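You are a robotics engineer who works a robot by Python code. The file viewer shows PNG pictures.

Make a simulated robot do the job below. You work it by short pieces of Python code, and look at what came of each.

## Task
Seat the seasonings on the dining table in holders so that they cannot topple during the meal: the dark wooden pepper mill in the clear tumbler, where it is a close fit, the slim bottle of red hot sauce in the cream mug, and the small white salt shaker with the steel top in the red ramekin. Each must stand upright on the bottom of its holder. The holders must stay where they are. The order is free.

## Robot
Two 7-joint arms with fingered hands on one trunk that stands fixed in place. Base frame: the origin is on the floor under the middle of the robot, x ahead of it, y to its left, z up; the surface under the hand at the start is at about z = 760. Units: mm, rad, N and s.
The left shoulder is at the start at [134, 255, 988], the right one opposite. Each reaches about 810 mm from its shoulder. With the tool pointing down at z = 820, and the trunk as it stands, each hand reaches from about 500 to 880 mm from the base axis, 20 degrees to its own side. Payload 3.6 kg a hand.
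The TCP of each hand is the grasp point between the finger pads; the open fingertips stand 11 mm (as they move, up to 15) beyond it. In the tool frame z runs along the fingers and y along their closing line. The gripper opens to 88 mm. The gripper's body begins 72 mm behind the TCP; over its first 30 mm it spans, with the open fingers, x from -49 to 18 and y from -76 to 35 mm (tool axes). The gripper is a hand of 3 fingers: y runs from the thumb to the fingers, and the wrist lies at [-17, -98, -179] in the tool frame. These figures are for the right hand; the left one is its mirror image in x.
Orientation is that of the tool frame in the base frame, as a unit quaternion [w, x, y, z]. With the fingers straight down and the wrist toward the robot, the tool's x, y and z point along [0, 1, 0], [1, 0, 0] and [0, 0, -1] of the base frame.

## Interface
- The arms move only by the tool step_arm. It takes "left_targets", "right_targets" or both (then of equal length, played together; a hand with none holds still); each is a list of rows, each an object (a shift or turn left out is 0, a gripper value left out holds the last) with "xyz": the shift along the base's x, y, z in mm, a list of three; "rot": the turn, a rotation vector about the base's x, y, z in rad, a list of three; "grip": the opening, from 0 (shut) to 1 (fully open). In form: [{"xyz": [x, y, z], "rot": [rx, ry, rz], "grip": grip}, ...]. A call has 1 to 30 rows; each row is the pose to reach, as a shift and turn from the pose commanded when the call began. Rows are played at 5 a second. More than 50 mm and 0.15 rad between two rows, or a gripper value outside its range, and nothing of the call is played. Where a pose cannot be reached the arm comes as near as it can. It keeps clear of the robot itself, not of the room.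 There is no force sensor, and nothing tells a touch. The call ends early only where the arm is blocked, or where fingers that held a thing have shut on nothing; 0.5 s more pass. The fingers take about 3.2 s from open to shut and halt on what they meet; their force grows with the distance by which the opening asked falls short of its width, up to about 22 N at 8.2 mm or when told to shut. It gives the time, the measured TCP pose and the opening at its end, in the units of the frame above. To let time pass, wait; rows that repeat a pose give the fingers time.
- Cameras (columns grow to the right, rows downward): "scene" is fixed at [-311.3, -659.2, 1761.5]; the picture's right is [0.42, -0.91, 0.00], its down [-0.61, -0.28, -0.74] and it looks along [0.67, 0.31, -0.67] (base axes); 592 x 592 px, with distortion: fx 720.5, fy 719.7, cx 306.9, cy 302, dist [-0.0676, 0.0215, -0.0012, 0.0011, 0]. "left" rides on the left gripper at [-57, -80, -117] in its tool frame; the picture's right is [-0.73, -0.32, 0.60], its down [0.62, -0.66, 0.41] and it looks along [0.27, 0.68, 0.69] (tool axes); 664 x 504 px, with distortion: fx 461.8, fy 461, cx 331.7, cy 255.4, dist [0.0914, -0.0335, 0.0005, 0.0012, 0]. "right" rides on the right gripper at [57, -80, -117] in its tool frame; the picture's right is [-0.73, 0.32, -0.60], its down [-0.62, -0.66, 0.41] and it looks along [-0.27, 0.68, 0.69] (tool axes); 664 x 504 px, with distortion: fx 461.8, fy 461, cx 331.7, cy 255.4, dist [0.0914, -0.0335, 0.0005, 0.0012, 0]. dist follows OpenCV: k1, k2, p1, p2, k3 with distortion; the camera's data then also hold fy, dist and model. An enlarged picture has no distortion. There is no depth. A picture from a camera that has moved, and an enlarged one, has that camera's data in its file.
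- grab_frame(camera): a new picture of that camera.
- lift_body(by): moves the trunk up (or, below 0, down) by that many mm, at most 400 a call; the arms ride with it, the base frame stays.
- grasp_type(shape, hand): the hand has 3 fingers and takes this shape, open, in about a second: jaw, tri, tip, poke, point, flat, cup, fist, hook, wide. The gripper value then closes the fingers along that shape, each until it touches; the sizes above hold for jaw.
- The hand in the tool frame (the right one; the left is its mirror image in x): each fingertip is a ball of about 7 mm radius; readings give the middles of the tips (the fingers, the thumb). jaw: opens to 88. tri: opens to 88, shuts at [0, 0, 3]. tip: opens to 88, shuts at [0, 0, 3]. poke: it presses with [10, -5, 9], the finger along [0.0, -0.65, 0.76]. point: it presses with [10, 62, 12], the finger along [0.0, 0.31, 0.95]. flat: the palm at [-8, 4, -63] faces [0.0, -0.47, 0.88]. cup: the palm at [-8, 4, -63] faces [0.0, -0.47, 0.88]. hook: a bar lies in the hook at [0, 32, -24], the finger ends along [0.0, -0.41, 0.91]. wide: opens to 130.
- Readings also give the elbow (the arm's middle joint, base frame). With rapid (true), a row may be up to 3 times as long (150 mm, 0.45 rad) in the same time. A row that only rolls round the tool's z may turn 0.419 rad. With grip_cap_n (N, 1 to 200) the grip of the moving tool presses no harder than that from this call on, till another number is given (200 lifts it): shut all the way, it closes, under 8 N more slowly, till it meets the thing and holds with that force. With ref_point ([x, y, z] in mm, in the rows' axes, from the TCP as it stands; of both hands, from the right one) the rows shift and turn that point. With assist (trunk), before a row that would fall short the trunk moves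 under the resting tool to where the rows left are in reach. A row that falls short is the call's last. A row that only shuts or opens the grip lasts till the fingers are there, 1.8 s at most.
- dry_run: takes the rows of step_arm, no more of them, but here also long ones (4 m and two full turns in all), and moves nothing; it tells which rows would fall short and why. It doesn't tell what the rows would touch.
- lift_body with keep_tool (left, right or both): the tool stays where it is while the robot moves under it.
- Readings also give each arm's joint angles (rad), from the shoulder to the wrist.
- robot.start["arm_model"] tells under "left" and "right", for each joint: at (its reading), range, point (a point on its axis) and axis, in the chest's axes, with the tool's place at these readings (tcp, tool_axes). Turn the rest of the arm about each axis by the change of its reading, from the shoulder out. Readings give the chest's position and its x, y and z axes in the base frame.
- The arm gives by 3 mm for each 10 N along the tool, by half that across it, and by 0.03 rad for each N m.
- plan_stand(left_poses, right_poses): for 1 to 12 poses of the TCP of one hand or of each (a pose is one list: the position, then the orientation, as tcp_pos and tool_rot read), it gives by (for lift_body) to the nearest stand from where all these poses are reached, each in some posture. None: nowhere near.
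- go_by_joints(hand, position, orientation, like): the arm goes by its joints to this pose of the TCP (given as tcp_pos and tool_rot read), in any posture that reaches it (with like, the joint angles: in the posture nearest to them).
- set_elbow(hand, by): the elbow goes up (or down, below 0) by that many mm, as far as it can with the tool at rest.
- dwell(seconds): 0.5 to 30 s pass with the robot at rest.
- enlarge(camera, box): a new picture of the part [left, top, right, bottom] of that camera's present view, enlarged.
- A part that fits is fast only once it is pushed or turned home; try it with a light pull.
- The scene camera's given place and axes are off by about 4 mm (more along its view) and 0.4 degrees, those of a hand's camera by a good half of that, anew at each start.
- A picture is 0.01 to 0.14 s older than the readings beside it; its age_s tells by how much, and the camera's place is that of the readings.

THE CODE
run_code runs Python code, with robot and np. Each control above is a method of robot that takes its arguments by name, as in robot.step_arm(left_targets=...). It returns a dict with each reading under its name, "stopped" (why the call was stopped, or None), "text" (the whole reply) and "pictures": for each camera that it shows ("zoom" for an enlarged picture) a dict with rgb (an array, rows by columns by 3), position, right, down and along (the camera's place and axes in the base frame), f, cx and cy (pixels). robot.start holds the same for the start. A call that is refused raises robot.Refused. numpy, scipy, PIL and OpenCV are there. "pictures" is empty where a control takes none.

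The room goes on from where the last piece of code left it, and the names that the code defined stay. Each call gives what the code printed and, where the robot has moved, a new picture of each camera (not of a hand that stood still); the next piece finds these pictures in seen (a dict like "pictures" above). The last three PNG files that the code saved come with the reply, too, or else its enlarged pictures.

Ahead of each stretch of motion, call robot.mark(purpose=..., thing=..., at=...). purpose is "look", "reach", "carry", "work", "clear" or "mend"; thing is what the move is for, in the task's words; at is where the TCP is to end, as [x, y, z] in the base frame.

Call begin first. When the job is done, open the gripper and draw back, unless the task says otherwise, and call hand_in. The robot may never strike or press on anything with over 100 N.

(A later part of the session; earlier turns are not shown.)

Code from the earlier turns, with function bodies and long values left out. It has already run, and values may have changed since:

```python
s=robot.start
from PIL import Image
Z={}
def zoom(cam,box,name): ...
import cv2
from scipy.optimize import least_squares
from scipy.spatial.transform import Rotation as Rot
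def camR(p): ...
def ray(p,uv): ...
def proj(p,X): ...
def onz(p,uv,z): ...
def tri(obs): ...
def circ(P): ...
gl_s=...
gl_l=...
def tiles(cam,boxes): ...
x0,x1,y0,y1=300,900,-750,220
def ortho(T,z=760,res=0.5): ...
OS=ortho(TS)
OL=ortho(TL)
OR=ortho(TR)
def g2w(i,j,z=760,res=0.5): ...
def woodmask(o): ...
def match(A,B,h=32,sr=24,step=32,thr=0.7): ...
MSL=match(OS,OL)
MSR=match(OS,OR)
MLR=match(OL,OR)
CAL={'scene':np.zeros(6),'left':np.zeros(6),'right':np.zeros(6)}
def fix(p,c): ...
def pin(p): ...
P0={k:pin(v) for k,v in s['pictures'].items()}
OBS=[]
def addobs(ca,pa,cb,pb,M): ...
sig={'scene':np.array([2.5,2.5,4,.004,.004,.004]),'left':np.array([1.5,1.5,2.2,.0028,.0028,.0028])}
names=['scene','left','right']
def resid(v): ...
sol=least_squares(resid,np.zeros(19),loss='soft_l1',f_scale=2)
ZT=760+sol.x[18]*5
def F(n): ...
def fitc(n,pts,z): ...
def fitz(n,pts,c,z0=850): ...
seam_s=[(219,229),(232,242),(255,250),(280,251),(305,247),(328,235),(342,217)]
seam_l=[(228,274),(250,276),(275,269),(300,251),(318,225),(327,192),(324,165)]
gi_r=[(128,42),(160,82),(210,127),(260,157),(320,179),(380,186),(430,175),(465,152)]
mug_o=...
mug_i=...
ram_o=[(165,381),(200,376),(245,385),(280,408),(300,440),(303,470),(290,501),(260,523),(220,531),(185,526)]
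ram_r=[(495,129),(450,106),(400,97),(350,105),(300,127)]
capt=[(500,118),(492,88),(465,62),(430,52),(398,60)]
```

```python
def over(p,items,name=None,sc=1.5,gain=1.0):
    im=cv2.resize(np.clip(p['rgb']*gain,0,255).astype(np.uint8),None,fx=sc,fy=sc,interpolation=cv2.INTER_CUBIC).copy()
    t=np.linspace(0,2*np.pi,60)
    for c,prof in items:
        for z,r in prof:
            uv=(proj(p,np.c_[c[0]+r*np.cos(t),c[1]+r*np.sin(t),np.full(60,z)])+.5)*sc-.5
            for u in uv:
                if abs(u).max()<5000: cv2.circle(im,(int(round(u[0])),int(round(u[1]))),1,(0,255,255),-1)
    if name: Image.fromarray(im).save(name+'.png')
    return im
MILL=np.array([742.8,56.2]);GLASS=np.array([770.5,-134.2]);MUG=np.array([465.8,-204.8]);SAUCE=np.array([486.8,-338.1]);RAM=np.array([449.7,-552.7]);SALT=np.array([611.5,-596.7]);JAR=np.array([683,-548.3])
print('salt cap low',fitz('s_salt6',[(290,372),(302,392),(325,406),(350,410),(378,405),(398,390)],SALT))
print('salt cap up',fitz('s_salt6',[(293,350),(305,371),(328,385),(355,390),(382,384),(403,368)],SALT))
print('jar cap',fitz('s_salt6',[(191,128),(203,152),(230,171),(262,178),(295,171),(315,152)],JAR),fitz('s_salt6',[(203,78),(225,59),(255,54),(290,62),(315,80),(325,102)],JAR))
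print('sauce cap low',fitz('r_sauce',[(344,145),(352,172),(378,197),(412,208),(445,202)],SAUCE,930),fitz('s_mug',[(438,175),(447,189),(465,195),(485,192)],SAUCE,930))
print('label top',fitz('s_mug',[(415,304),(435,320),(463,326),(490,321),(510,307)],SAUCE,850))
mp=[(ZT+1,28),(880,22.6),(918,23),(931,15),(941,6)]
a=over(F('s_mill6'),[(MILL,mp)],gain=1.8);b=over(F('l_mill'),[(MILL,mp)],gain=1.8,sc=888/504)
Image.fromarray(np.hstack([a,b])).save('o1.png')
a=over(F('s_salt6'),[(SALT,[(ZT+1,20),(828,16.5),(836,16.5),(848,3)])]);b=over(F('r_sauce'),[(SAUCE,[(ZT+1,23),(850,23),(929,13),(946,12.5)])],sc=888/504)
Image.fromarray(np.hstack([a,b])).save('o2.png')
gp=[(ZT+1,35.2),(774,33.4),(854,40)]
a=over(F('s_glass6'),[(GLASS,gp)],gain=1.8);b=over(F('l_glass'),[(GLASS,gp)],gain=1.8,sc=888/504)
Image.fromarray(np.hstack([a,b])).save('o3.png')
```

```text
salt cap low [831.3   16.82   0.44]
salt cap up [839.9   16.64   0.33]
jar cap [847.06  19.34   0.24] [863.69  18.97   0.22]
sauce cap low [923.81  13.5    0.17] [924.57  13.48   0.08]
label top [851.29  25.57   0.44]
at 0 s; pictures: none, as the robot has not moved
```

View /workdir/runs/start0/o1.png

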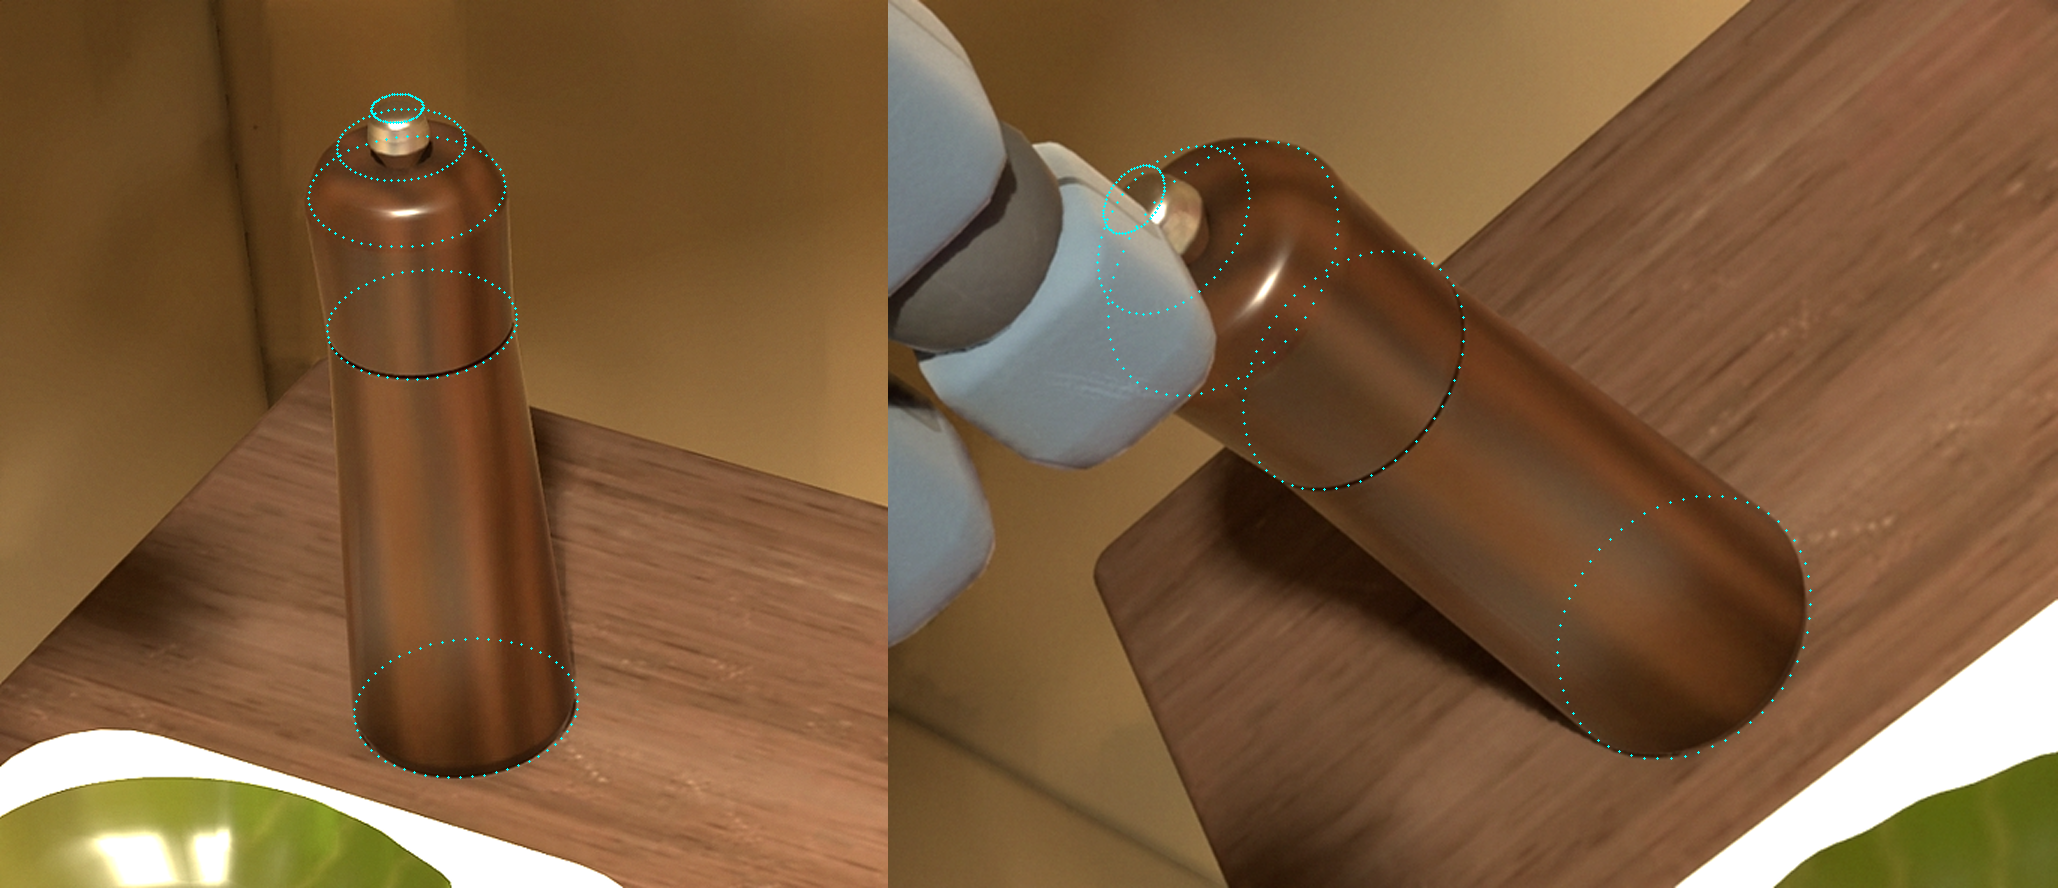

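View /workdir/runs/start0/o2.png

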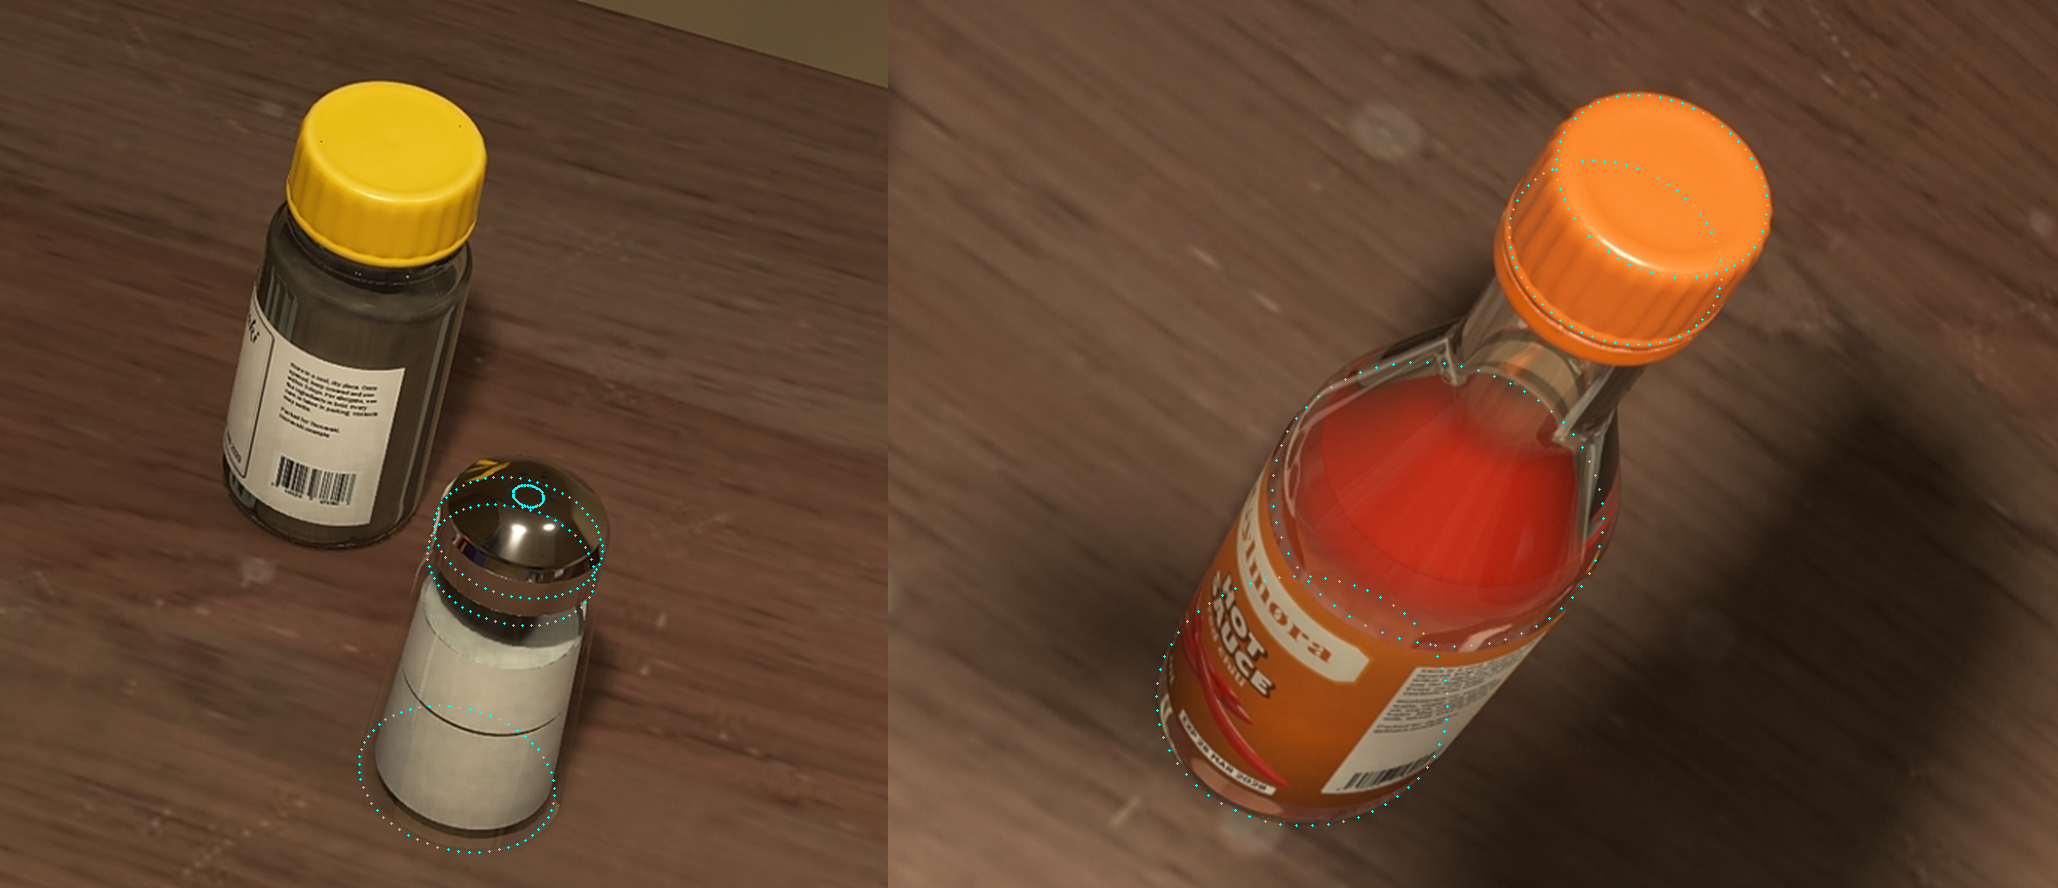

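View /workdir/runs/start0/o3.png

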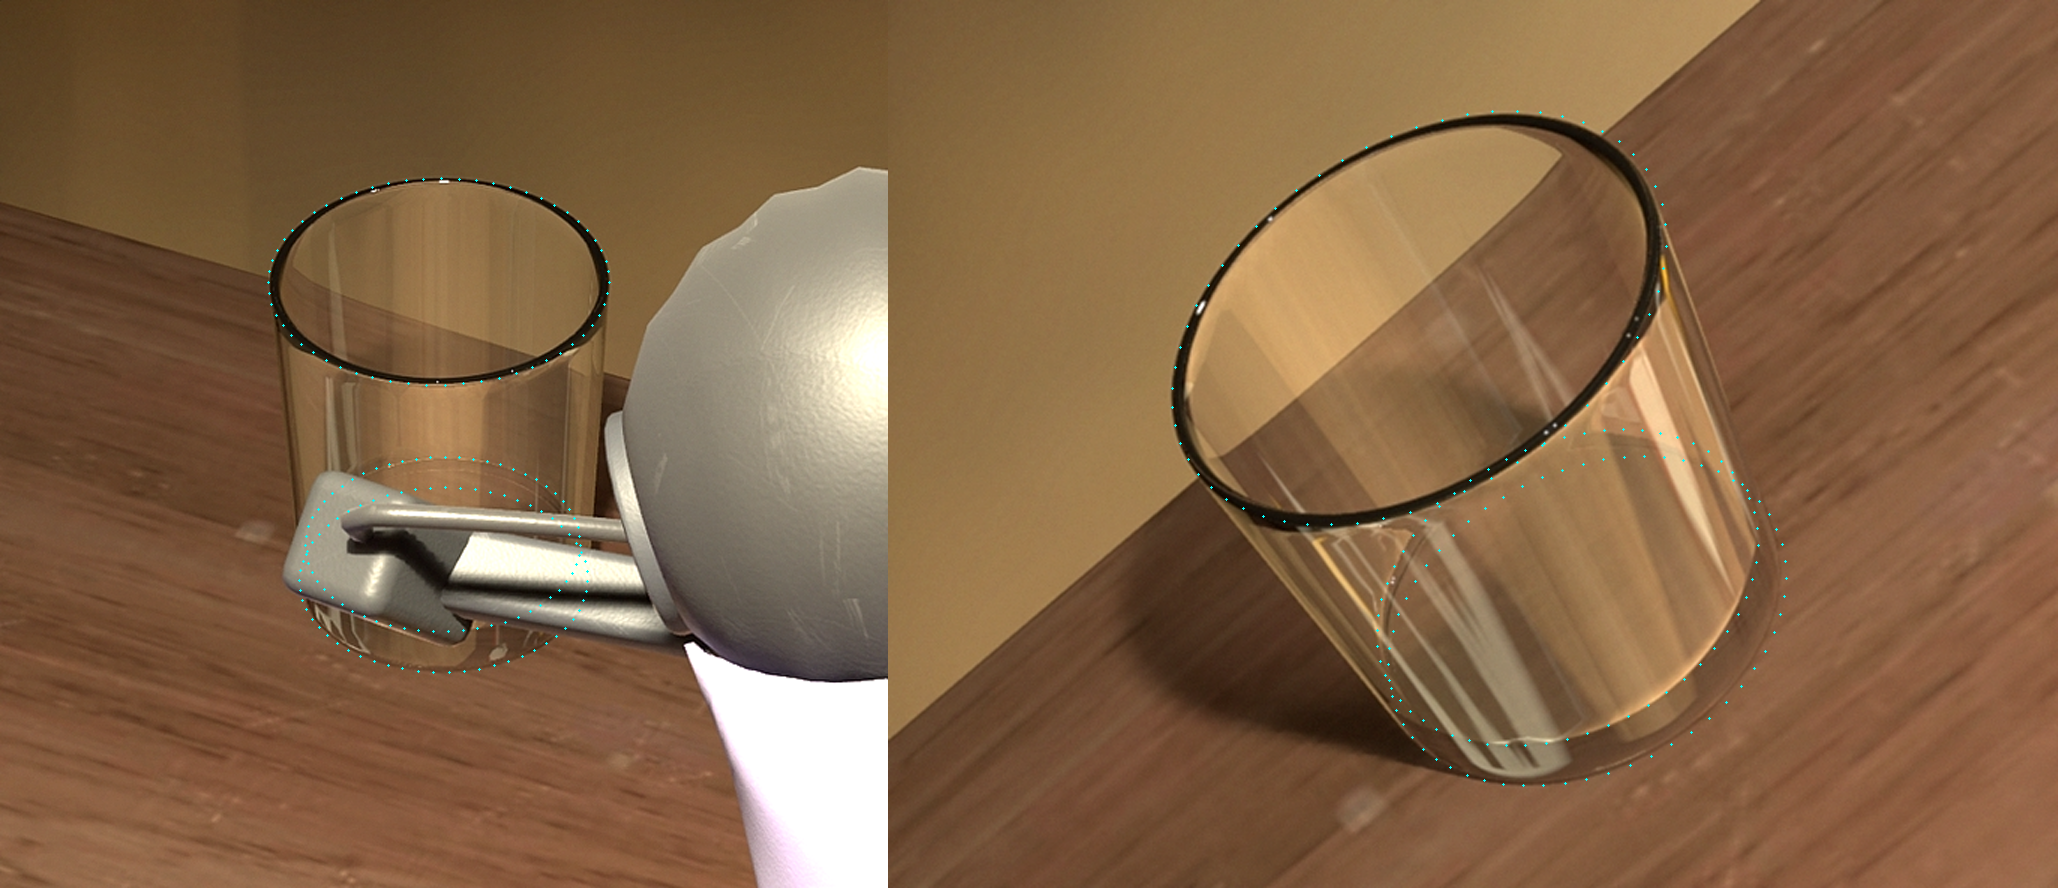

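```python
sc=fix(s['pictures']['scene'],'scene')
print('baseboard',onz(sc,[(555,455),(590,467)],0))
print('corner',onz(sc,[(186,180)],900),onz(sc,[(186,180)],760),onz(sc,[(186,180)],500))
AM=s['arm_model']
def fk(hand,q,chest=None):
    m=AM[hand]; ch=chest or s
    R=np.eye(3);t=np.zeros(3);pts=[]
    for i in range(7):
        a=np.array(m['axis'][i]);a=a/np.linalg.norm(a);p=np.array(m['point'][i])
        pts.append(R@p+t)
        Ri=Rot.from_rotvec(a*(q[i]-m['at'][i])).as_matrix()
        t=t+R@(p-Ri@p);R=R@Ri
    C=np.array(ch['chest axes']).T;c=np.array(ch['chest position'])
    return C@(R@np.array(m['tcp'])+t)+c, C@R@np.array(m['tool_axes']).T, np.array(pts)@C.T+c
def ik(hand,P,Rm,q0,w=0.5,chest=None):
    rg=np.array(AM[hand]['range']);q0=np.clip(q0,rg[:,0]+1e-3,rg[:,1]-1e-3)
    def f(q):
        p,R,_=fk(hand,q,chest)
        return np.r_[p-P,Rot.from_matrix(R@Rm.T).as_rotvec()*200,(q-q0)*w]
    o=least_squares(f,q0,bounds=(rg[:,0],rg[:,1]))
    return o.x,np.linalg.norm(o.fun[:6])
RD=np.array([[0,1,0],[1,0,0],[0,0,-1.]]).T
def q2R(q): return Rot.from_quat([q[1],q[2],q[3],q[0]]).as_matrix()
def R2q(R):
    q=Rot.from_matrix(R).as_quat(); return [q[3],q[0],q[1],q[2]]
def ori(yaw,ty=0,tx=0):
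    return Rot.from_euler('z',yaw,degrees=True).as_matrix()@RD@Rot.from_euler('y',ty,degrees=True).as_matrix()@Rot.from_euler('x',tx,degrees=True).as_matrix()
for h in('left','right'):
    p,R,pts=fk(h,s[h+'_joint angles']);print(h,p,'\n',pts)
def pose(xy,z,R): return [float(xy[0]),float(xy[1]),float(z)]+[float(v) for v in R2q(R)]
for h,ya,yb in (('left',-20,-30),('left',-30,-30),('right',25,10)):
    r=robot.plan_stand(**{h+'_poses':[pose(MILL,903,ori(ya)),pose(MILL,1010,ori(ya)),pose(GLASS,1010,ori(yb)),pose(GLASS,913,ori(yb))]})
    print(h,r['text'])
    for xy,z,y in ((MILL,903,ya),(MILL,1010,ya),(GLASS,1010,yb),(GLASS,913,yb)):
        print('   ',ik(h,np.r_[xy,z],ori(y),np.array(s[h+'_joint angles'])))
```

```text
baseboard [[1139.8  -802.12    0.  ]
 [1138.62 -905.01    0.  ]]
corner [[802.39 143.44 900.  ]] [[982.73 273.64 760.  ]] [[1317.66  515.44  500.  ]]
left [ 479.16   14.58 1119.24] 
 [[ 133.2   187.3   987.2 ]
 [ 133.2   255.3   987.19]
 [ 212.52  271.62 1034.05]
 [ 394.99  283.84 1156.92]
 [ 407.25  205.6  1212.47]
 [ 381.03   31.48 1298.08]
 [ 414.18   31.4  1254.17]]
right [ 386.31 -415.06 1072.  ] 
 [[ 132.98 -185.9   987.2 ]
 [ 132.98 -253.9   987.21]
 [ 130.44 -347.1   995.49]
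 [ 140.43 -562.84 1039.15]
 [ 192.56 -537.41 1116.53]
 [ 288.11 -431.54 1250.7 ]
 [ 321.3  -431.6  1206.82]]
left by: None
    (array([ 1.94,  0.2 , -1.34,  1.02,  1.21, -1.23,  0.48]), np.float64(0.0032207287374812882))
    (array([ 2.13,  0.08, -1.26,  0.74,  1.3 , -1.37,  0.32]), np.float64(0.006408173864330247))
    (array([ 2.2 , -0.4 , -1.57,  0.21,  1.66, -1.01,  0.15]), np.float64(54.88614646091036))
    (array([ 2.04, -0.4 , -1.57,  0.25,  1.55, -0.93,  0.17]), np.float64(39.88926244520539))
left by: None
    (array([ 1.92,  0.2 , -1.28,  0.97,  1.28, -1.21,  0.24]), np.float64(0.004056442864847806))
    (array([ 2.12,  0.06, -1.2 ,  0.67,  1.36, -1.36,  0.09]), np.float64(0.008351386524201409))
    (array([ 2.2 , -0.4 , -1.57,  0.21,  1.66, -1.01,  0.15]), np.float64(54.88614646091036))
    (array([ 2.04, -0.4 , -1.57,  0.25,  1.55, -0.93,  0.17]), np.float64(39.88926244520539))
right by: None
    (array([-1.15,  2.57,  1.54,  1.66,  1.12, -0.7 ,  0.89]), np.float64(143.53128128613344))
    (array([-0.99,  2.57,  1.57,  1.63,  1.3 , -0.76,  0.82]), np.float64(152.49592968427552))
    (array([-0.94,  2.57,  1.57,  1.33,  1.39, -1.06,  0.67]), np.float64(66.0151937407861))
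    (array([-1.1 ,  2.57,  1.57,  1.37,  1.26, -1.  ,  0.73]), np.float64(52.301019107137456))
at 0 s; pictures: scene
```

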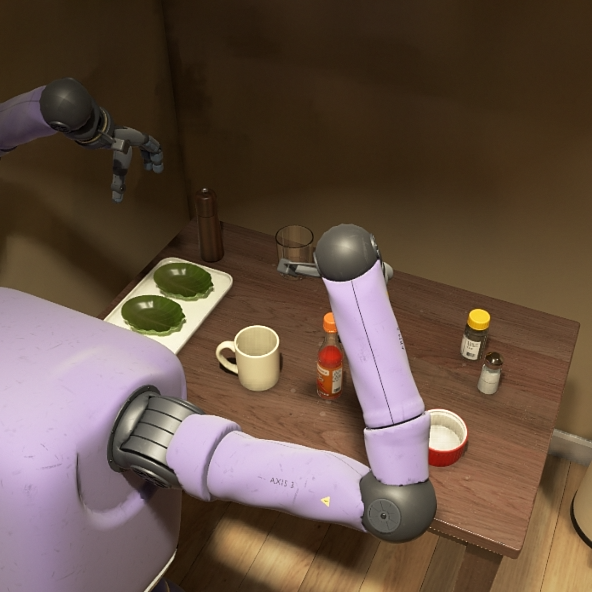

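```python
from scipy.spatial.transform import Slerp
CMD={h:[np.array(s[h+'_tcp_pos'],float),RD.copy()] for h in('left','right')}
def rows_of(h,poses,grips=None):
    p0,R0=CMD[h];out=[]
    for i,(p,R) in enumerate(poses):
        d={'xyz':[float(v) for v in np.array(p)-p0],'rot':[float(v) for v in Rot.from_matrix(R@R0.T).as_rotvec()]}
        if grips is not None and grips[i] is not None: d['grip']=float(grips[i])
        out.append(d)
    return out
def dry(h,poses):
    r=robot.dry_run(**{h+'_targets':rows_of(h,poses)}); print(r['text']); return r
P=lambda xy,z: np.r_[xy,z].astype(float)
r=dry('right',[(P(SAUCE,985),ori(10)),(P(SAUCE,937),ori(10)),(P(SAUCE,1050),ori(10)),(P(MUG,1050),ori(10)),(P(MUG,942),ori(10)),(P(MUG,995),ori(10)),(P(SALT,900),ori(-25)),(P(SALT,829),ori(-25)),(P(SALT,895),ori(-25)),(P(RAM,895),ori(-25)),(P(RAM,834),ori(-25)),(P(RAM,950),ori(-25))])
print(r.keys())
print(ori(-40,-90),ori(-40,90))
print('ram floor',fitz('s_salt',[(178,433),(205,434),(232,443),(255,459),(271,478),(279,497)],RAM,768))
for yaw in (20,30,40,50,60):
    R=ori(yaw,-90); q=np.array([1.2,0.2,-1.0,1.2,0,0,0])
    print('yaw',yaw,'x',R[:,0],'y',R[:,1],'z',R[:,2])
    for xy,z in ((MILL,898),(MILL,1005),(GLASS,1005),(GLASS,910)):
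        q,e=ik('left',P(xy,z),R,q);print('   ',q,round(e,1),fk('left',q)[2][[3,5]].round().tolist())
```

```text
every row is in reach
right fingertips at the last pose, as now bent (base frame): [[499.0, -565.0, 948.0], [491.0, -583.0, 948.0], [402.0, -531.0, 950.0]]
dict_keys(['stopped', 'text', 'every row is in reach', 'right fingertips at the last pose, as now bent (base frame)', 'pictures'])
[[ 0.    0.77 -0.64]
 [ 0.   -0.64 -0.77]
 [-1.    0.   -0.  ]] [[ 0.    0.77  0.64]
 [ 0.   -0.64  0.77]
 [ 1.    0.   -0.  ]]
ram floor [769.43  38.52   0.39]
yaw 20 x [-0.  0. -1.] y [0.94 0.34 0.  ] z [ 0.34 -0.94 -0.  ]
    [ 0.93  0.03 -0.24  1.53  0.71 -0.63  1.14] 0.0 [[340.0, 257.0, 751.0], [590.0, 191.0, 881.0]]
    [ 1.12 -0.01 -0.19  1.6   0.58 -0.86  1.32] 0.0 [[381.0, 247.0, 796.0], [590.0, 191.0, 988.0]]
    [ 1.32 -0.4  -0.28  1.06  0.17 -0.56  1.46] 0.0 [[389.0, 126.0, 861.0], [617.0, 1.0, 988.0]]
    [ 1.18 -0.35 -0.36  1.    0.23 -0.35  1.42] 0.0 [[373.0, 138.0, 823.0], [617.0, 1.0, 893.0]]
yaw 30 x [-0.  0. -1.] y [0.87 0.5  0.  ] z [ 0.5  -0.87 -0.  ]
    [ 0.85 -0.23 -0.06  1.61  0.37 -0.68  1.11] 0.0 [[315.0, 183.0, 743.0], [569.0, 162.0, 881.0]]
    [ 1.05 -0.28 -0.02  1.68  0.23 -0.93  1.24] 0.0 [[359.0, 168.0, 788.0], [569.0, 162.0, 988.0]]
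    [ 1.31 -0.4  -0.41  1.09 -0.26 -0.61  1.93] 0.0 [[386.0, 123.0, 858.0], [596.0, -28.0, 988.0]]
    [ 1.14 -0.4  -0.4   1.03 -0.41 -0.4   2.  ] 0.0 [[361.0, 123.0, 818.0], [596.0, -28.0, 893.0]]
yaw 40 x [-0.  0. -1.] y [0.77 0.64 0.  ] z [ 0.64 -0.77 -0.  ]
    [ 0.8  -0.4  -0.    1.65  0.04 -0.62  1.19] 0.0 [[295.0, 133.0, 749.0], [553.0, 130.0, 881.0]]
    [ 1.01 -0.4  -0.03  1.71 -0.08 -0.88  1.34] 0.0 [[343.0, 133.0, 789.0], [553.0, 130.0, 988.0]]
    [ 1.34 -0.4  -0.55  1.06 -0.56 -0.75  2.31] 0.0 [[388.0, 119.0, 867.0], [580.0, -60.0, 988.0]]
    [ 1.19 -0.38 -0.6   0.99 -0.79 -0.6   2.53] 0.0 [[368.0, 125.0, 826.0], [580.0, -60.0, 893.0]]
yaw 50 x [-0.  0. -1.] y [0.64 0.77 0.  ] z [ 0.77 -0.64 -0.  ]
    [ 0.78 -0.4  -0.11  1.64 -0.43 -0.58  1.63] 0.0 [[289.0, 130.0, 746.0], [543.0, 96.0, 881.0]]
    [ 1.   -0.4  -0.14  1.7  -0.41 -0.87  1.62] 0.0 [[338.0, 130.0, 786.0], [543.0, 96.0, 988.0]]
    [ 1.44 -0.4  -0.74  0.96 -0.67 -0.96  2.6 ] 0.0 [[396.0, 115.0, 890.0], [570.0, -94.0, 988.0]]
    [ 1.31 -0.37 -0.84  0.88 -0.84 -0.88  2.84] 0.0 [[382.0, 122.0, 852.0], [570.0, -94.0, 893.0]]
yaw 60 x [-0.  0. -1.] y [0.5  0.87 0.  ] z [ 0.87 -0.5  -0.  ]
    [ 0.9  -0.11 -0.52  1.59  2.34  0.91 -0.77] 0.0 [[327.0, 205.0, 746.0], [539.0, 61.0, 881.0]]
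    [ 1.1  -0.16 -0.47  1.65  2.51  1.1  -0.99] 0.0 [[370.0, 192.0, 793.0], [539.0, 61.0, 988.0]]
    [ 1.69 -0.4  -1.16  0.75  2.74  1.2  -0.2 ] 0.0 [[407.0, 109.0, 947.0], [567.0, -129.0, 988.0]]
    [ 1.64 -0.4  -1.52  0.65  2.86  1.18  0.09] 0.1 [[402.0, 107.0, 925.0], [567.0, -129.0, 893.0]]
at 0 s; pictures: scene
```

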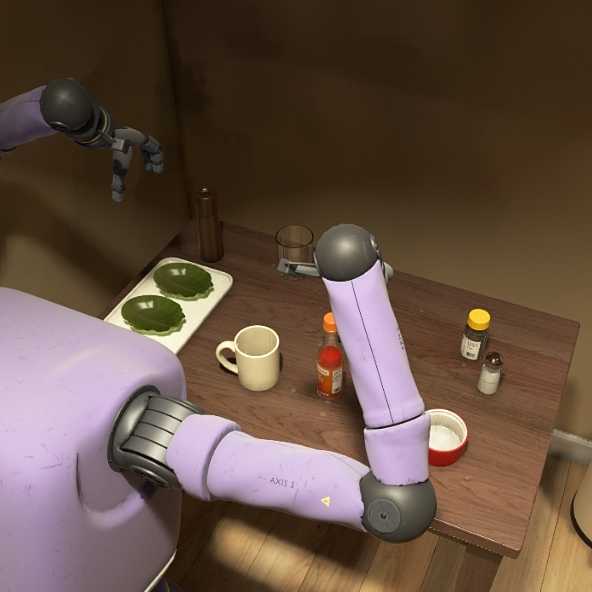

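```python
def curve(pts,rad):
    pts=[np.array(p,float) for p in pts]; out=[pts[0]]
    def line(a,b):
        n=max(2,int(np.linalg.norm(b-a)/0.5)); return [a+(b-a)*t for t in np.linspace(0,1,n)[1:]]
    for i in range(1,len(pts)-1):
        r=rad[i-1] if hasattr(rad,'__len__') else rad
        ra,rb=r if hasattr(r,'__len__') else (r,r)
        u=pts[i-1]-pts[i];v=pts[i+1]-pts[i]
        a=pts[i]+u/np.linalg.norm(u)*min(ra,np.linalg.norm(out[-1]-pts[i]));b=pts[i]+v/np.linalg.norm(v)*min(rb,np.linalg.norm(v))
        out+=line(out[-1],a)
        out+=[(1-t)**2*a+2*t*(1-t)*pts[i]+t*t*b for t in np.linspace(0,1,150)[1:]]
    out+=line(out[-1],pts[-1]); out=np.array(out)
    keep=np.r_[True,np.linalg.norm(np.diff(out,axis=0),axis=1)>1e-6]
    return out[keep]
def plan(h,pts,R1=None,rad=30,v=180,acc=350,dec=250,rspan=(0,1),start=None,wmax=0.6):
    p0,R0=start or CMD[h]; R1=R0 if R1 is None else R1
    C=curve([p0]+list(pts),rad); S=np.r_[0,np.cumsum(np.linalg.norm(np.diff(C,axis=0),axis=1))];L=S[-1]
    rv=Rot.from_matrix(R1@R0.T).as_rotvec()
    u=np.clip((S/L-rspan[0])/(rspan[1]-rspan[0]),0,1); u=0.5*u+0.5*u*u*(3-2*u)
    du=np.gradient(u,S)*np.linalg.norm(rv)
    V=np.minimum.reduce([np.full(len(S),float(v)),np.sqrt(2*acc*S+4),np.sqrt(2*dec*(L-S)+4),wmax/np.maximum(du,1e-9)])
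    T=np.r_[0,np.cumsum(np.diff(S)/(0.5*(V[1:]+V[:-1])))]
    n=int(np.ceil(T[-1]/0.2)); ts=np.linspace(0,T[-1],n+1)[1:]
    return [(np.array([np.interp(t,T,C[:,k]) for k in range(3)]),Rot.from_rotvec(rv*np.interp(t,T,u)).as_matrix()@R0) for t in ts]
LAST={}
def report(h,r):
    e=np.array(r[h+'_tcp_pos'])-CMD[h][0]; er=Rot.from_matrix(q2R(r[h+'_tool_rot'])@CMD[h][1].T).as_rotvec()
    print('t',r['clock'],'stopped',r['stopped'],'| tcp',r[h+'_tcp_pos'],'err',e,'rot err mrad',er*1000,'gap',r[h+'_finger_gap'],'tips',r[h+'_fingertips'])
    print('   q',r[h+'_joint angles'],'elbow',r[h+'_elbow'],'chest',r['chest position'])
def go(h,poses,grips=None,**kw):
    r=robot.step_arm(**{h+'_targets':rows_of(h,poses,grips)},**kw)
    CMD[h]=[np.array(poses[-1][0]),poses[-1][1]]; LAST[h]=r
    report(h,r)
    if r['stopped']: print(r['text'])
    return r
def grip(h,g,n=1,**kw): return go(h,[tuple(CMD[h])]*n,[g]*n,**kw)
tgt=P(SAUCE+[-1,0],938)
ps=plan('right',[P(tgt[:2],1010),tgt],ori(15),rad=[(80,40)],rspan=(0,0.8),dec=150)
print(len(ps))
robot.mark(purpose='reach',thing='slim bottle of red hot sauce',at=tgt.tolist())
r=go('right',ps,list(np.maximum(0.62,np.linspace(0.94,0.45,len(ps)))))
print(r['text'])
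zoom('scene',[270,265,390,385],'s_a');zoom('right',[150,200,450,428],'r_a')
```

```text
10
t 3.3 stopped None | tcp [484.1, -338.4, 940.3] err [-1.7 -0.3  2.3] rot err mrad [-5.61 -0.74  3.58] gap 55.3 tips [[10.2, 34.6, 2.6], [-9.7, 33.9, 2.7], [0.2, -35.9, 3.2]]
   q [0.19, 1.791, 0.501, 2.243, 1.655, -1.164, 0.548] elbow [167.9, -555.5, 1068.1] chest [118.1, -0.4, 991.9]
clock: 3.3
left_tcp_pos: [484.3, 11.7, 1116.1]
left_tool_rot: [-0.002, 0.707, 0.707, 0.0]
left_finger_gap: 87.7
left_shape: jaw
left_fingertips: [[-10.4, 51.1, 3.6], [9.6, 51.4, 3.0], [0.3, -51.4, 1.0]]
left_joint angles: [2.407, 0.173, -1.108, 1.621, 1.47, -2.016, 1.398]
left_elbow: [394.8, 282.2, 1162.8]
right_tcp_pos: [484.1, -338.4, 940.3]
right_tool_rot: [0.002, 0.607, 0.794, -0.002]
right_finger_gap: 55.3
right_shape: jaw
right_fingertips: [[10.2, 34.6, 2.6], [-9.7, 33.9, 2.7], [0.2, -35.9, 3.2]]
right_joint angles: [0.19, 1.791, 0.501, 2.243, 1.655, -1.164, 0.548]
right_elbow: [167.9, -555.5, 1068.1]
right joints allow a turn about the tool's z of: [2.443, -3.316]
trunk travel left (down, up): [-135.0, 622.0]
chest position: [118.1, -0.4, 991.9]
chest axes: [[0.9533, 0.0004, -0.3019], [0.0, 1.0, 0.0012], [0.3019, -0.0011, 0.9533]]
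s_a (592, 592, 3) {'position': array([-311.3, -659.2, 1761.5]), 'right': array([ 0.42, -0.91,  0.  ]), 'down': array([-0.61, -0.28, -0.74]), 'along': array([ 0.67,  0.31, -0.67]), 'f': 3545.0, 'cx': 182.1, 'cy': 182.1, 'age_s': 0.077}
r_a (504, 664, 3) {'position': array([ 391.5, -304.9, 1056.7]), 'right': array([ 0.5 , -0.62,  0.6 ]), 'down': array([-0.48, -0.78, -0.41]), 'along': array([ 0.72, -0.08, -0.69]), 'f': 1030.2, 'cx': 401.1, 'cy': 123.4, 'age_s': 0.04}
at 3 s; pictures: scene, right, s_a.png, r_a.png
```

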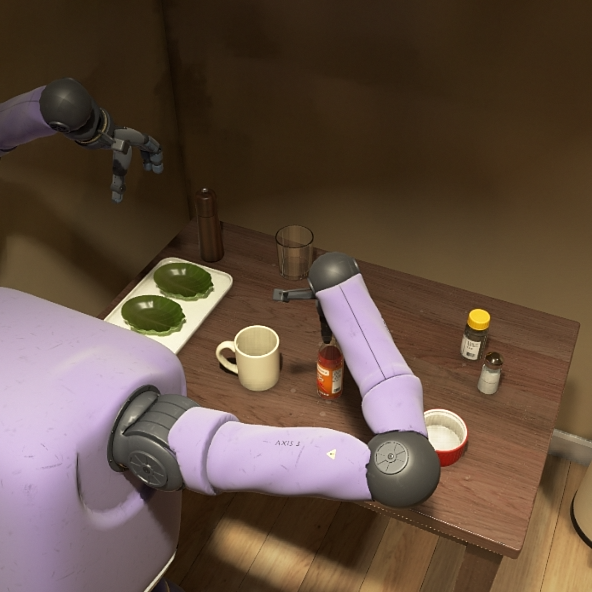

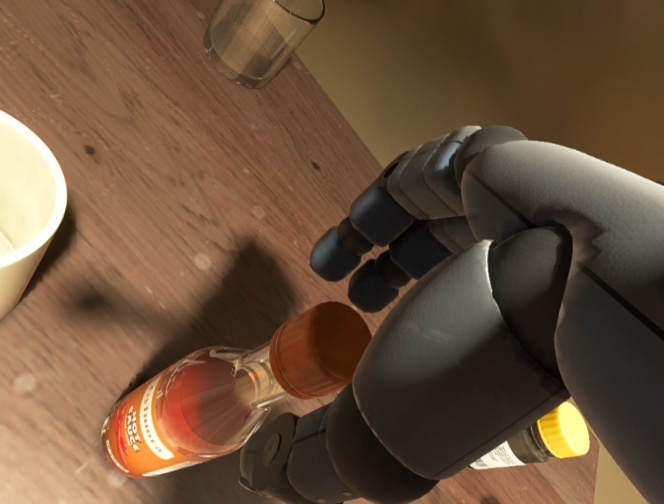

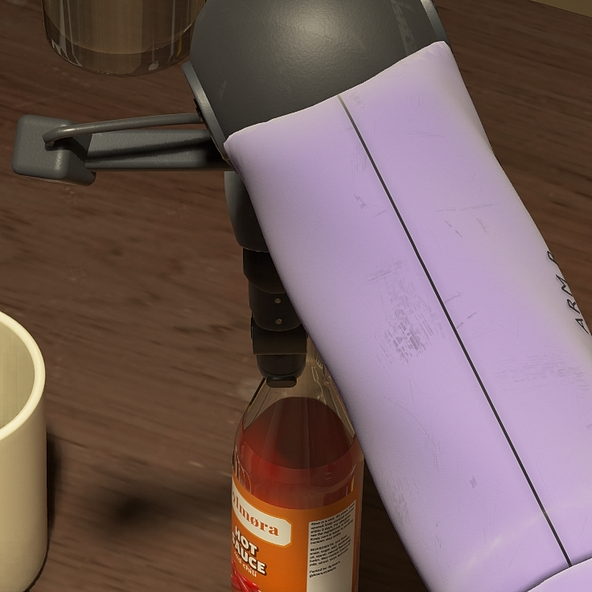

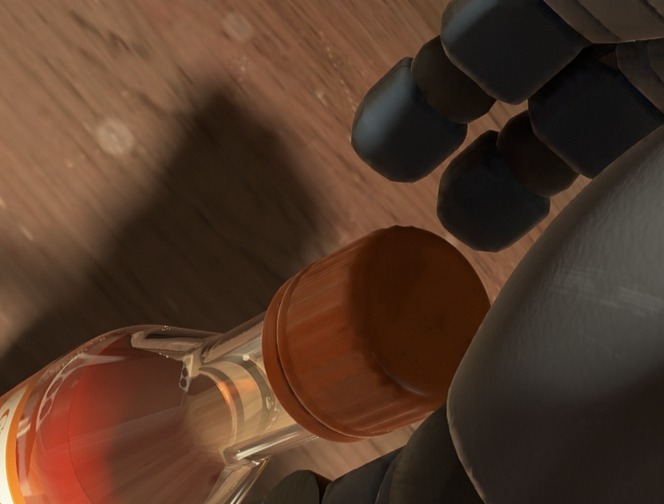

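```python
pa=F('r_a')
lowcap=[(263,325),(263,360),(275,397),(300,427),(335,441),(360,439)]
topcap=[(395,226),(430,233),(462,255),(484,285)]
print(fitc('r_a',lowcap,924.3),fitc('r_a',topcap,946))
zoom('right',[0,100,220,330],'r_mug')
zoom('scene',[395,385,495,485],'s_ram6')
r=LAST['right'];Rm=q2R(r['right_tool_rot']);tips=np.array(r['right_fingertips'])@Rm.T+r['right_tcp_pos'];print(tips,proj(pa,tips))
a=over(pa,[(SAUCE,[(924.3,13.5),(946,12.5)])]+[(t[:2],[(t[2],7),(t[2],0.3)]) for t in tips],gain=1.8,sc=1.3)
b=over(F('r_mug'),[(MUG,[(855,40),(855,36),(769,34)])],sc=1.3)
Image.fromarray(np.hstack([a,b])).save('o1.png')
over(F('s_ram6'),[(RAM,[(ZT+1,43.5),(805.5,46),(769.4,38.5)])],'o2',sc=1.2);
```

```text
[ 485.15 -340.38   13.05    0.07] [ 484.17 -341.57   14.88    0.04]
r_mug (504, 664, 3) {'position': array([ 391.5, -304.9, 1056.7]), 'right': array([ 0.5 , -0.62,  0.6 ]), 'down': array([-0.48, -0.78, -0.41]), 'along': array([ 0.72, -0.08, -0.69]), 'f': 1022.7, 'cx': 728.9, 'cy': 340.0, 'age_s': 0.04}
s_ram6 (592, 592, 3) {'position': array([-311.3, -659.2, 1761.5]), 'right': array([ 0.42, -0.91,  0.  ]), 'down': array([-0.61, -0.28, -0.74]), 'along': array([ 0.67,  0.31, -0.67]), 'f': 4194.9, 'cx': -513.2, 'cy': -485.0, 'age_s': 0.077}
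[[ 514.82 -319.5   937.62]
 [ 519.36 -338.88  937.63]
 [ 449.41 -347.64  937.13]] [[398.54 123.67]
 [483.08 199.75]
 [270.34 561.26]]
at 3 s; pictures: s_ram6.png, o1.png, o2.png
```

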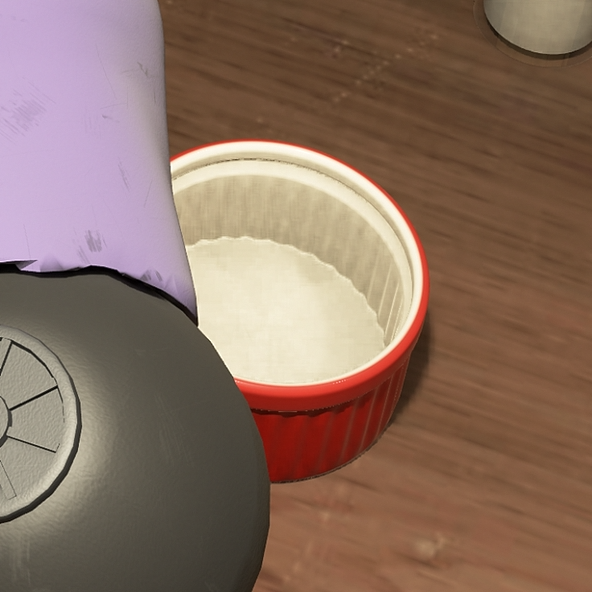

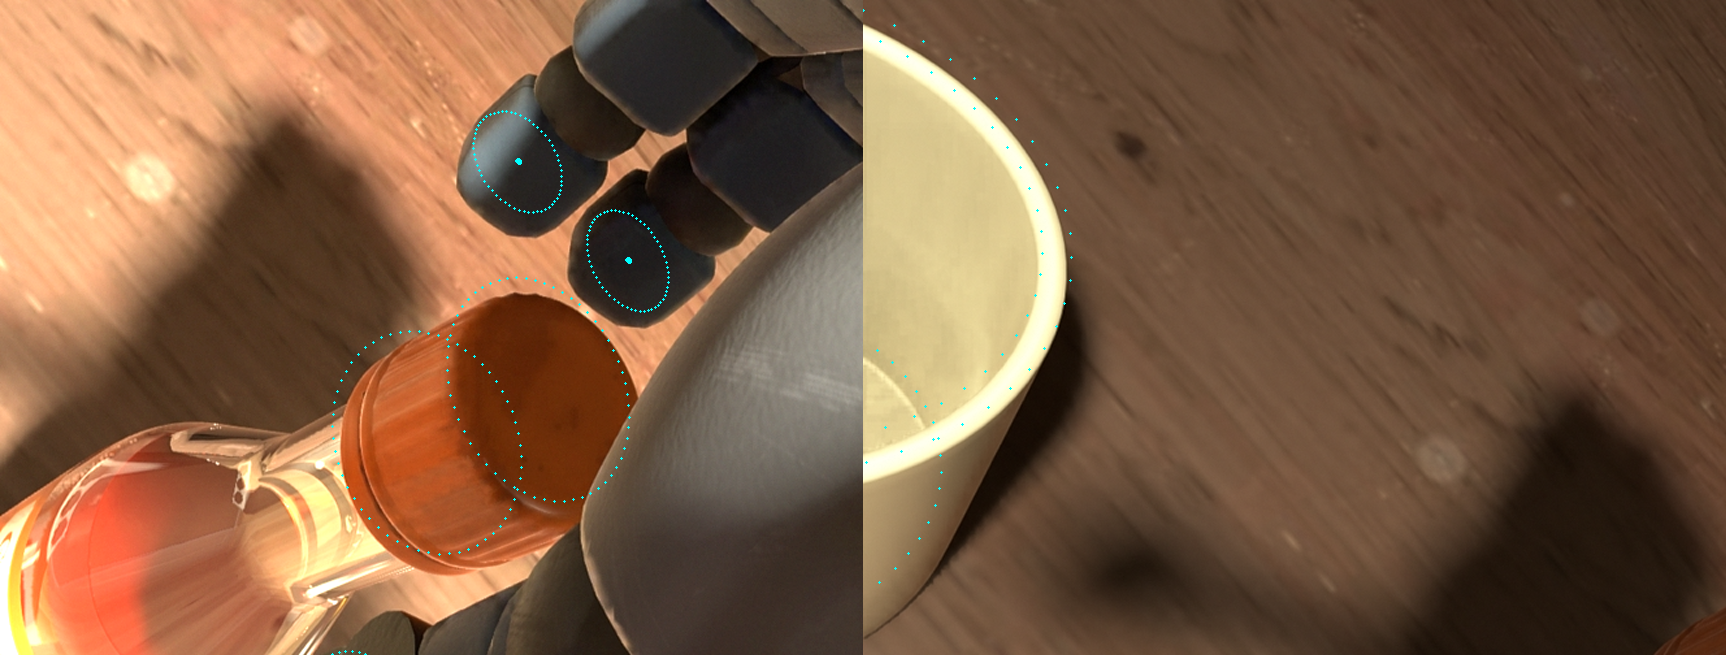

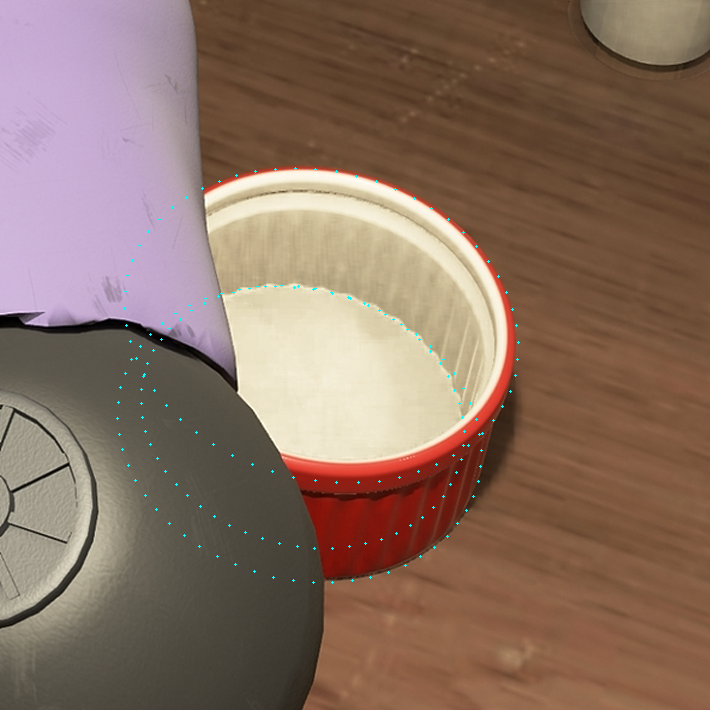

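View /workdir/runs/start0/o1.png

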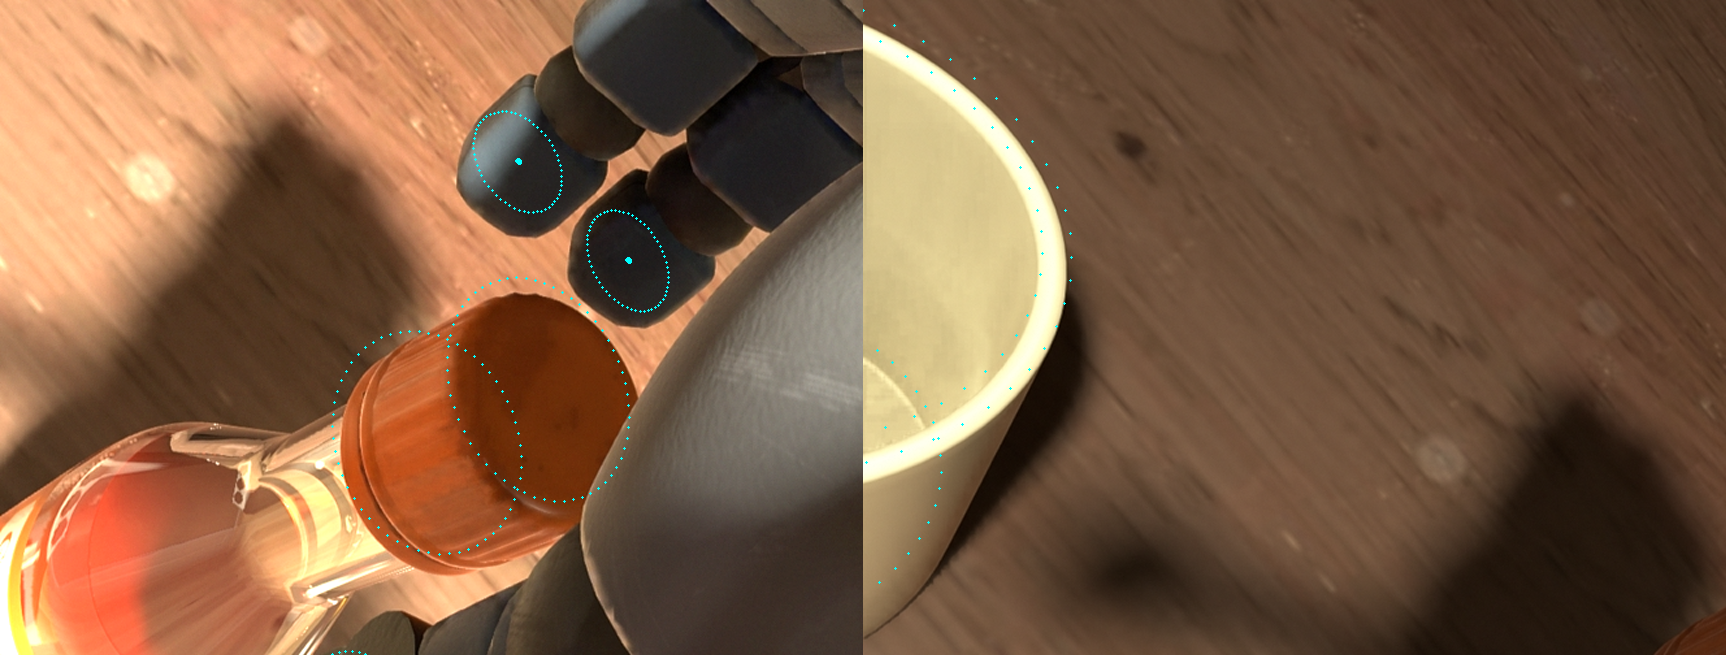

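```python
TS2=tiles('scene',[[x,y,x+150,y+150] for x in (140,240,340,440) for y in (200,300,400)])
OS2=ortho(TS2)
def addview(cam,boxes,refs):
    T=tiles(cam,boxes); O=ortho(T); pv=pin(T[0]); n=0
    for Oref in refs:
        M=match(Oref,O,step=40); M=[m for m in M if m[2]>0.9]
        if M: addobs('scene',P0['scene'],cam,pv,M); n+=len(M)
    print('matches',n); return pv
pv1=addview('right',[[x,y,x+220,y+167] for x in (0,160) for y in (0,112,224,336)],[OS2])
addobs('scene',P0['scene'],'right',P0['right'],match(OS2,OR,step=48))
addobs('scene',P0['scene'],'left',P0['left'],match(OS2,OL,step=48))
# circles seen from several views: name -> (start values x,y,z,r ; observations)
def key(p): return tuple(np.round(p['position'],1))
CIRC={'rim':([770,-134,854,39.7],[('scene',Z['s_mill'],gl_s),('left',Z['l_glass'],gl_l)]),
      'seam':([743,56,880,22.6],[('scene',Z['s_mill6'],seam_s),('left',Z['l_mill'],seam_l)]),
      'cap':([487,-338,924,13.4],[('scene',Z['s_mug'],[(438,175),(447,189),(465,195),(485,192)]),('right',Z['r_sauce'],[(344,145),(352,172),(378,197),(412,208),(445,202)]),('right',Z['r_a'],lowcap)])}
vs=np.array([.35,.35,.35,.0012,.0012,.0012])
def BA():
    global ZT,VIEW
    keys=sorted({key(o[1]) for o in OBS if o[0]!='scene'}|{key(o[4]) for o in OBS if o[3]!='scene'}|{key(p) for c in CIRC.values() for n,p,_ in c[1] if n!='scene'})
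    nv=19+6*len(keys)
    def unpack(v):
        C={n:v[6*i:6*i+6]*sig[n] for i,n in enumerate(names)}
        V={k:v[19+6*i:25+6*i]*vs for i,k in enumerate(keys)}
        return C,V,760+v[18]*4
    def res(v):
        C,V,z=unpack(v); r=[v[:nv]]
        cam=lambda n,p: fix(p,C[n]+V.get(key(p),0))
        for ca,pa,ua,cb,pb,ub in OBS:
            r.append(((onz(cam(ca,pa),ua,z)-onz(cam(cb,pb),ub,z))[:,:2]/0.25).ravel())
        for i,(n,(x_,ob)) in enumerate(CIRC.items()):
            c=v[nv+4*i:nv+4*i+4]+x_
            for cn,p,pts in ob: r.append((np.linalg.norm(onz(cam(cn,p),pts,c[2])[:,:2]-c[:2],axis=1)-c[3])/0.4)
        return np.concatenate(r)
    o=least_squares(res,np.zeros(nv+4*len(CIRC)),loss='soft_l1',f_scale=2)
    C,VIEW,ZT=unpack(o.x); CAL.update(C); sd=np.sqrt(np.diag(np.linalg.inv(o.jac.T@o.jac)))
    print('cal',o.x[:19],'\nviews',o.x[19:nv].reshape(-1,6),'\ntable',ZT,sd[18]*4,'rms',np.std(o.fun[nv:]))
    for i,(n,(x_,ob)) in enumerate(CIRC.items()): print(n,o.x[nv+4*i:nv+4*i+4]+x_,sd[nv+4*i:nv+4*i+4])
BA()
def F(n):
    c={'s':'scene','l':'left','r':'right'}[n[0]]
    return fix(Z[n],CAL[c]+VIEW.get(key(Z[n]),0))
def refit():
    print('mug base',fitc('s_mug',[(128,372),(145,395),(170,408),(200,411),(235,403),(262,385),(275,360)],ZT+1),'rim',fitc('s_mug',mug_o,ZT+93.2))
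    print('ram',fitc('s_salt',ram_o,ZT+43.5),fitc('s_salt',[(170,569),(200,577),(235,574),(265,559),(285,535)],ZT+1))
    print('salt base',fitc('s_salt6',[(241,515),(252,543),(278,562),(310,568),(345,561),(368,543)],ZT+1),fitc('r_salt',[(262,350),(250,378),(251,410),(266,440),(290,457)],ZT+1))
refit()
print(proj(F('r_a'),tips))
```

```text
matches 33
cal [ 0.6  -1.14  1.29  0.33 -0.6  -1.03  0.22 -0.65 -0.46  0.76 -0.51 -0.7
 -0.16  0.37  1.3  -0.78 -0.21 -0.08  0.79] 
views [[ 0.31  1.6  -0.26  0.08 -0.07  0.54]
 [-0.35 -1.44  0.44 -0.4  -0.02 -0.57]
 [ 0.05 -0.14 -0.07  0.31 -0.21 -0.29]] 
table 763.1714776001459 1.9063084529948113 rms 0.34337578794999657
rim [ 769.54 -135.45  854.43   39.64] [2.03 1.31 1.75 0.15]
seam [739.79  53.14 882.72  22.36] [2.07 1.47 1.77 0.27]
cap [ 485.59 -339.05  926.19   13.24] [1.59 1.15 1.69 0.36]
mug base [ 465.88 -205.8    37.62    0.18] rim [ 465.45 -205.99   39.83    0.6 ]
ram [ 449.39 -551.87   45.85    0.5 ] [ 451.52 -552.06   43.84    0.26]
salt base [ 610.18 -596.45   19.72    0.48] [ 611.59 -596.03   19.22    0.26]
[[397.77 131.13]
 [482.95 207.36]
 [268.74 575.23]]
at 3 s; pictures: 071_zoom.png, 072_zoom.png, 073_zoom.png
```

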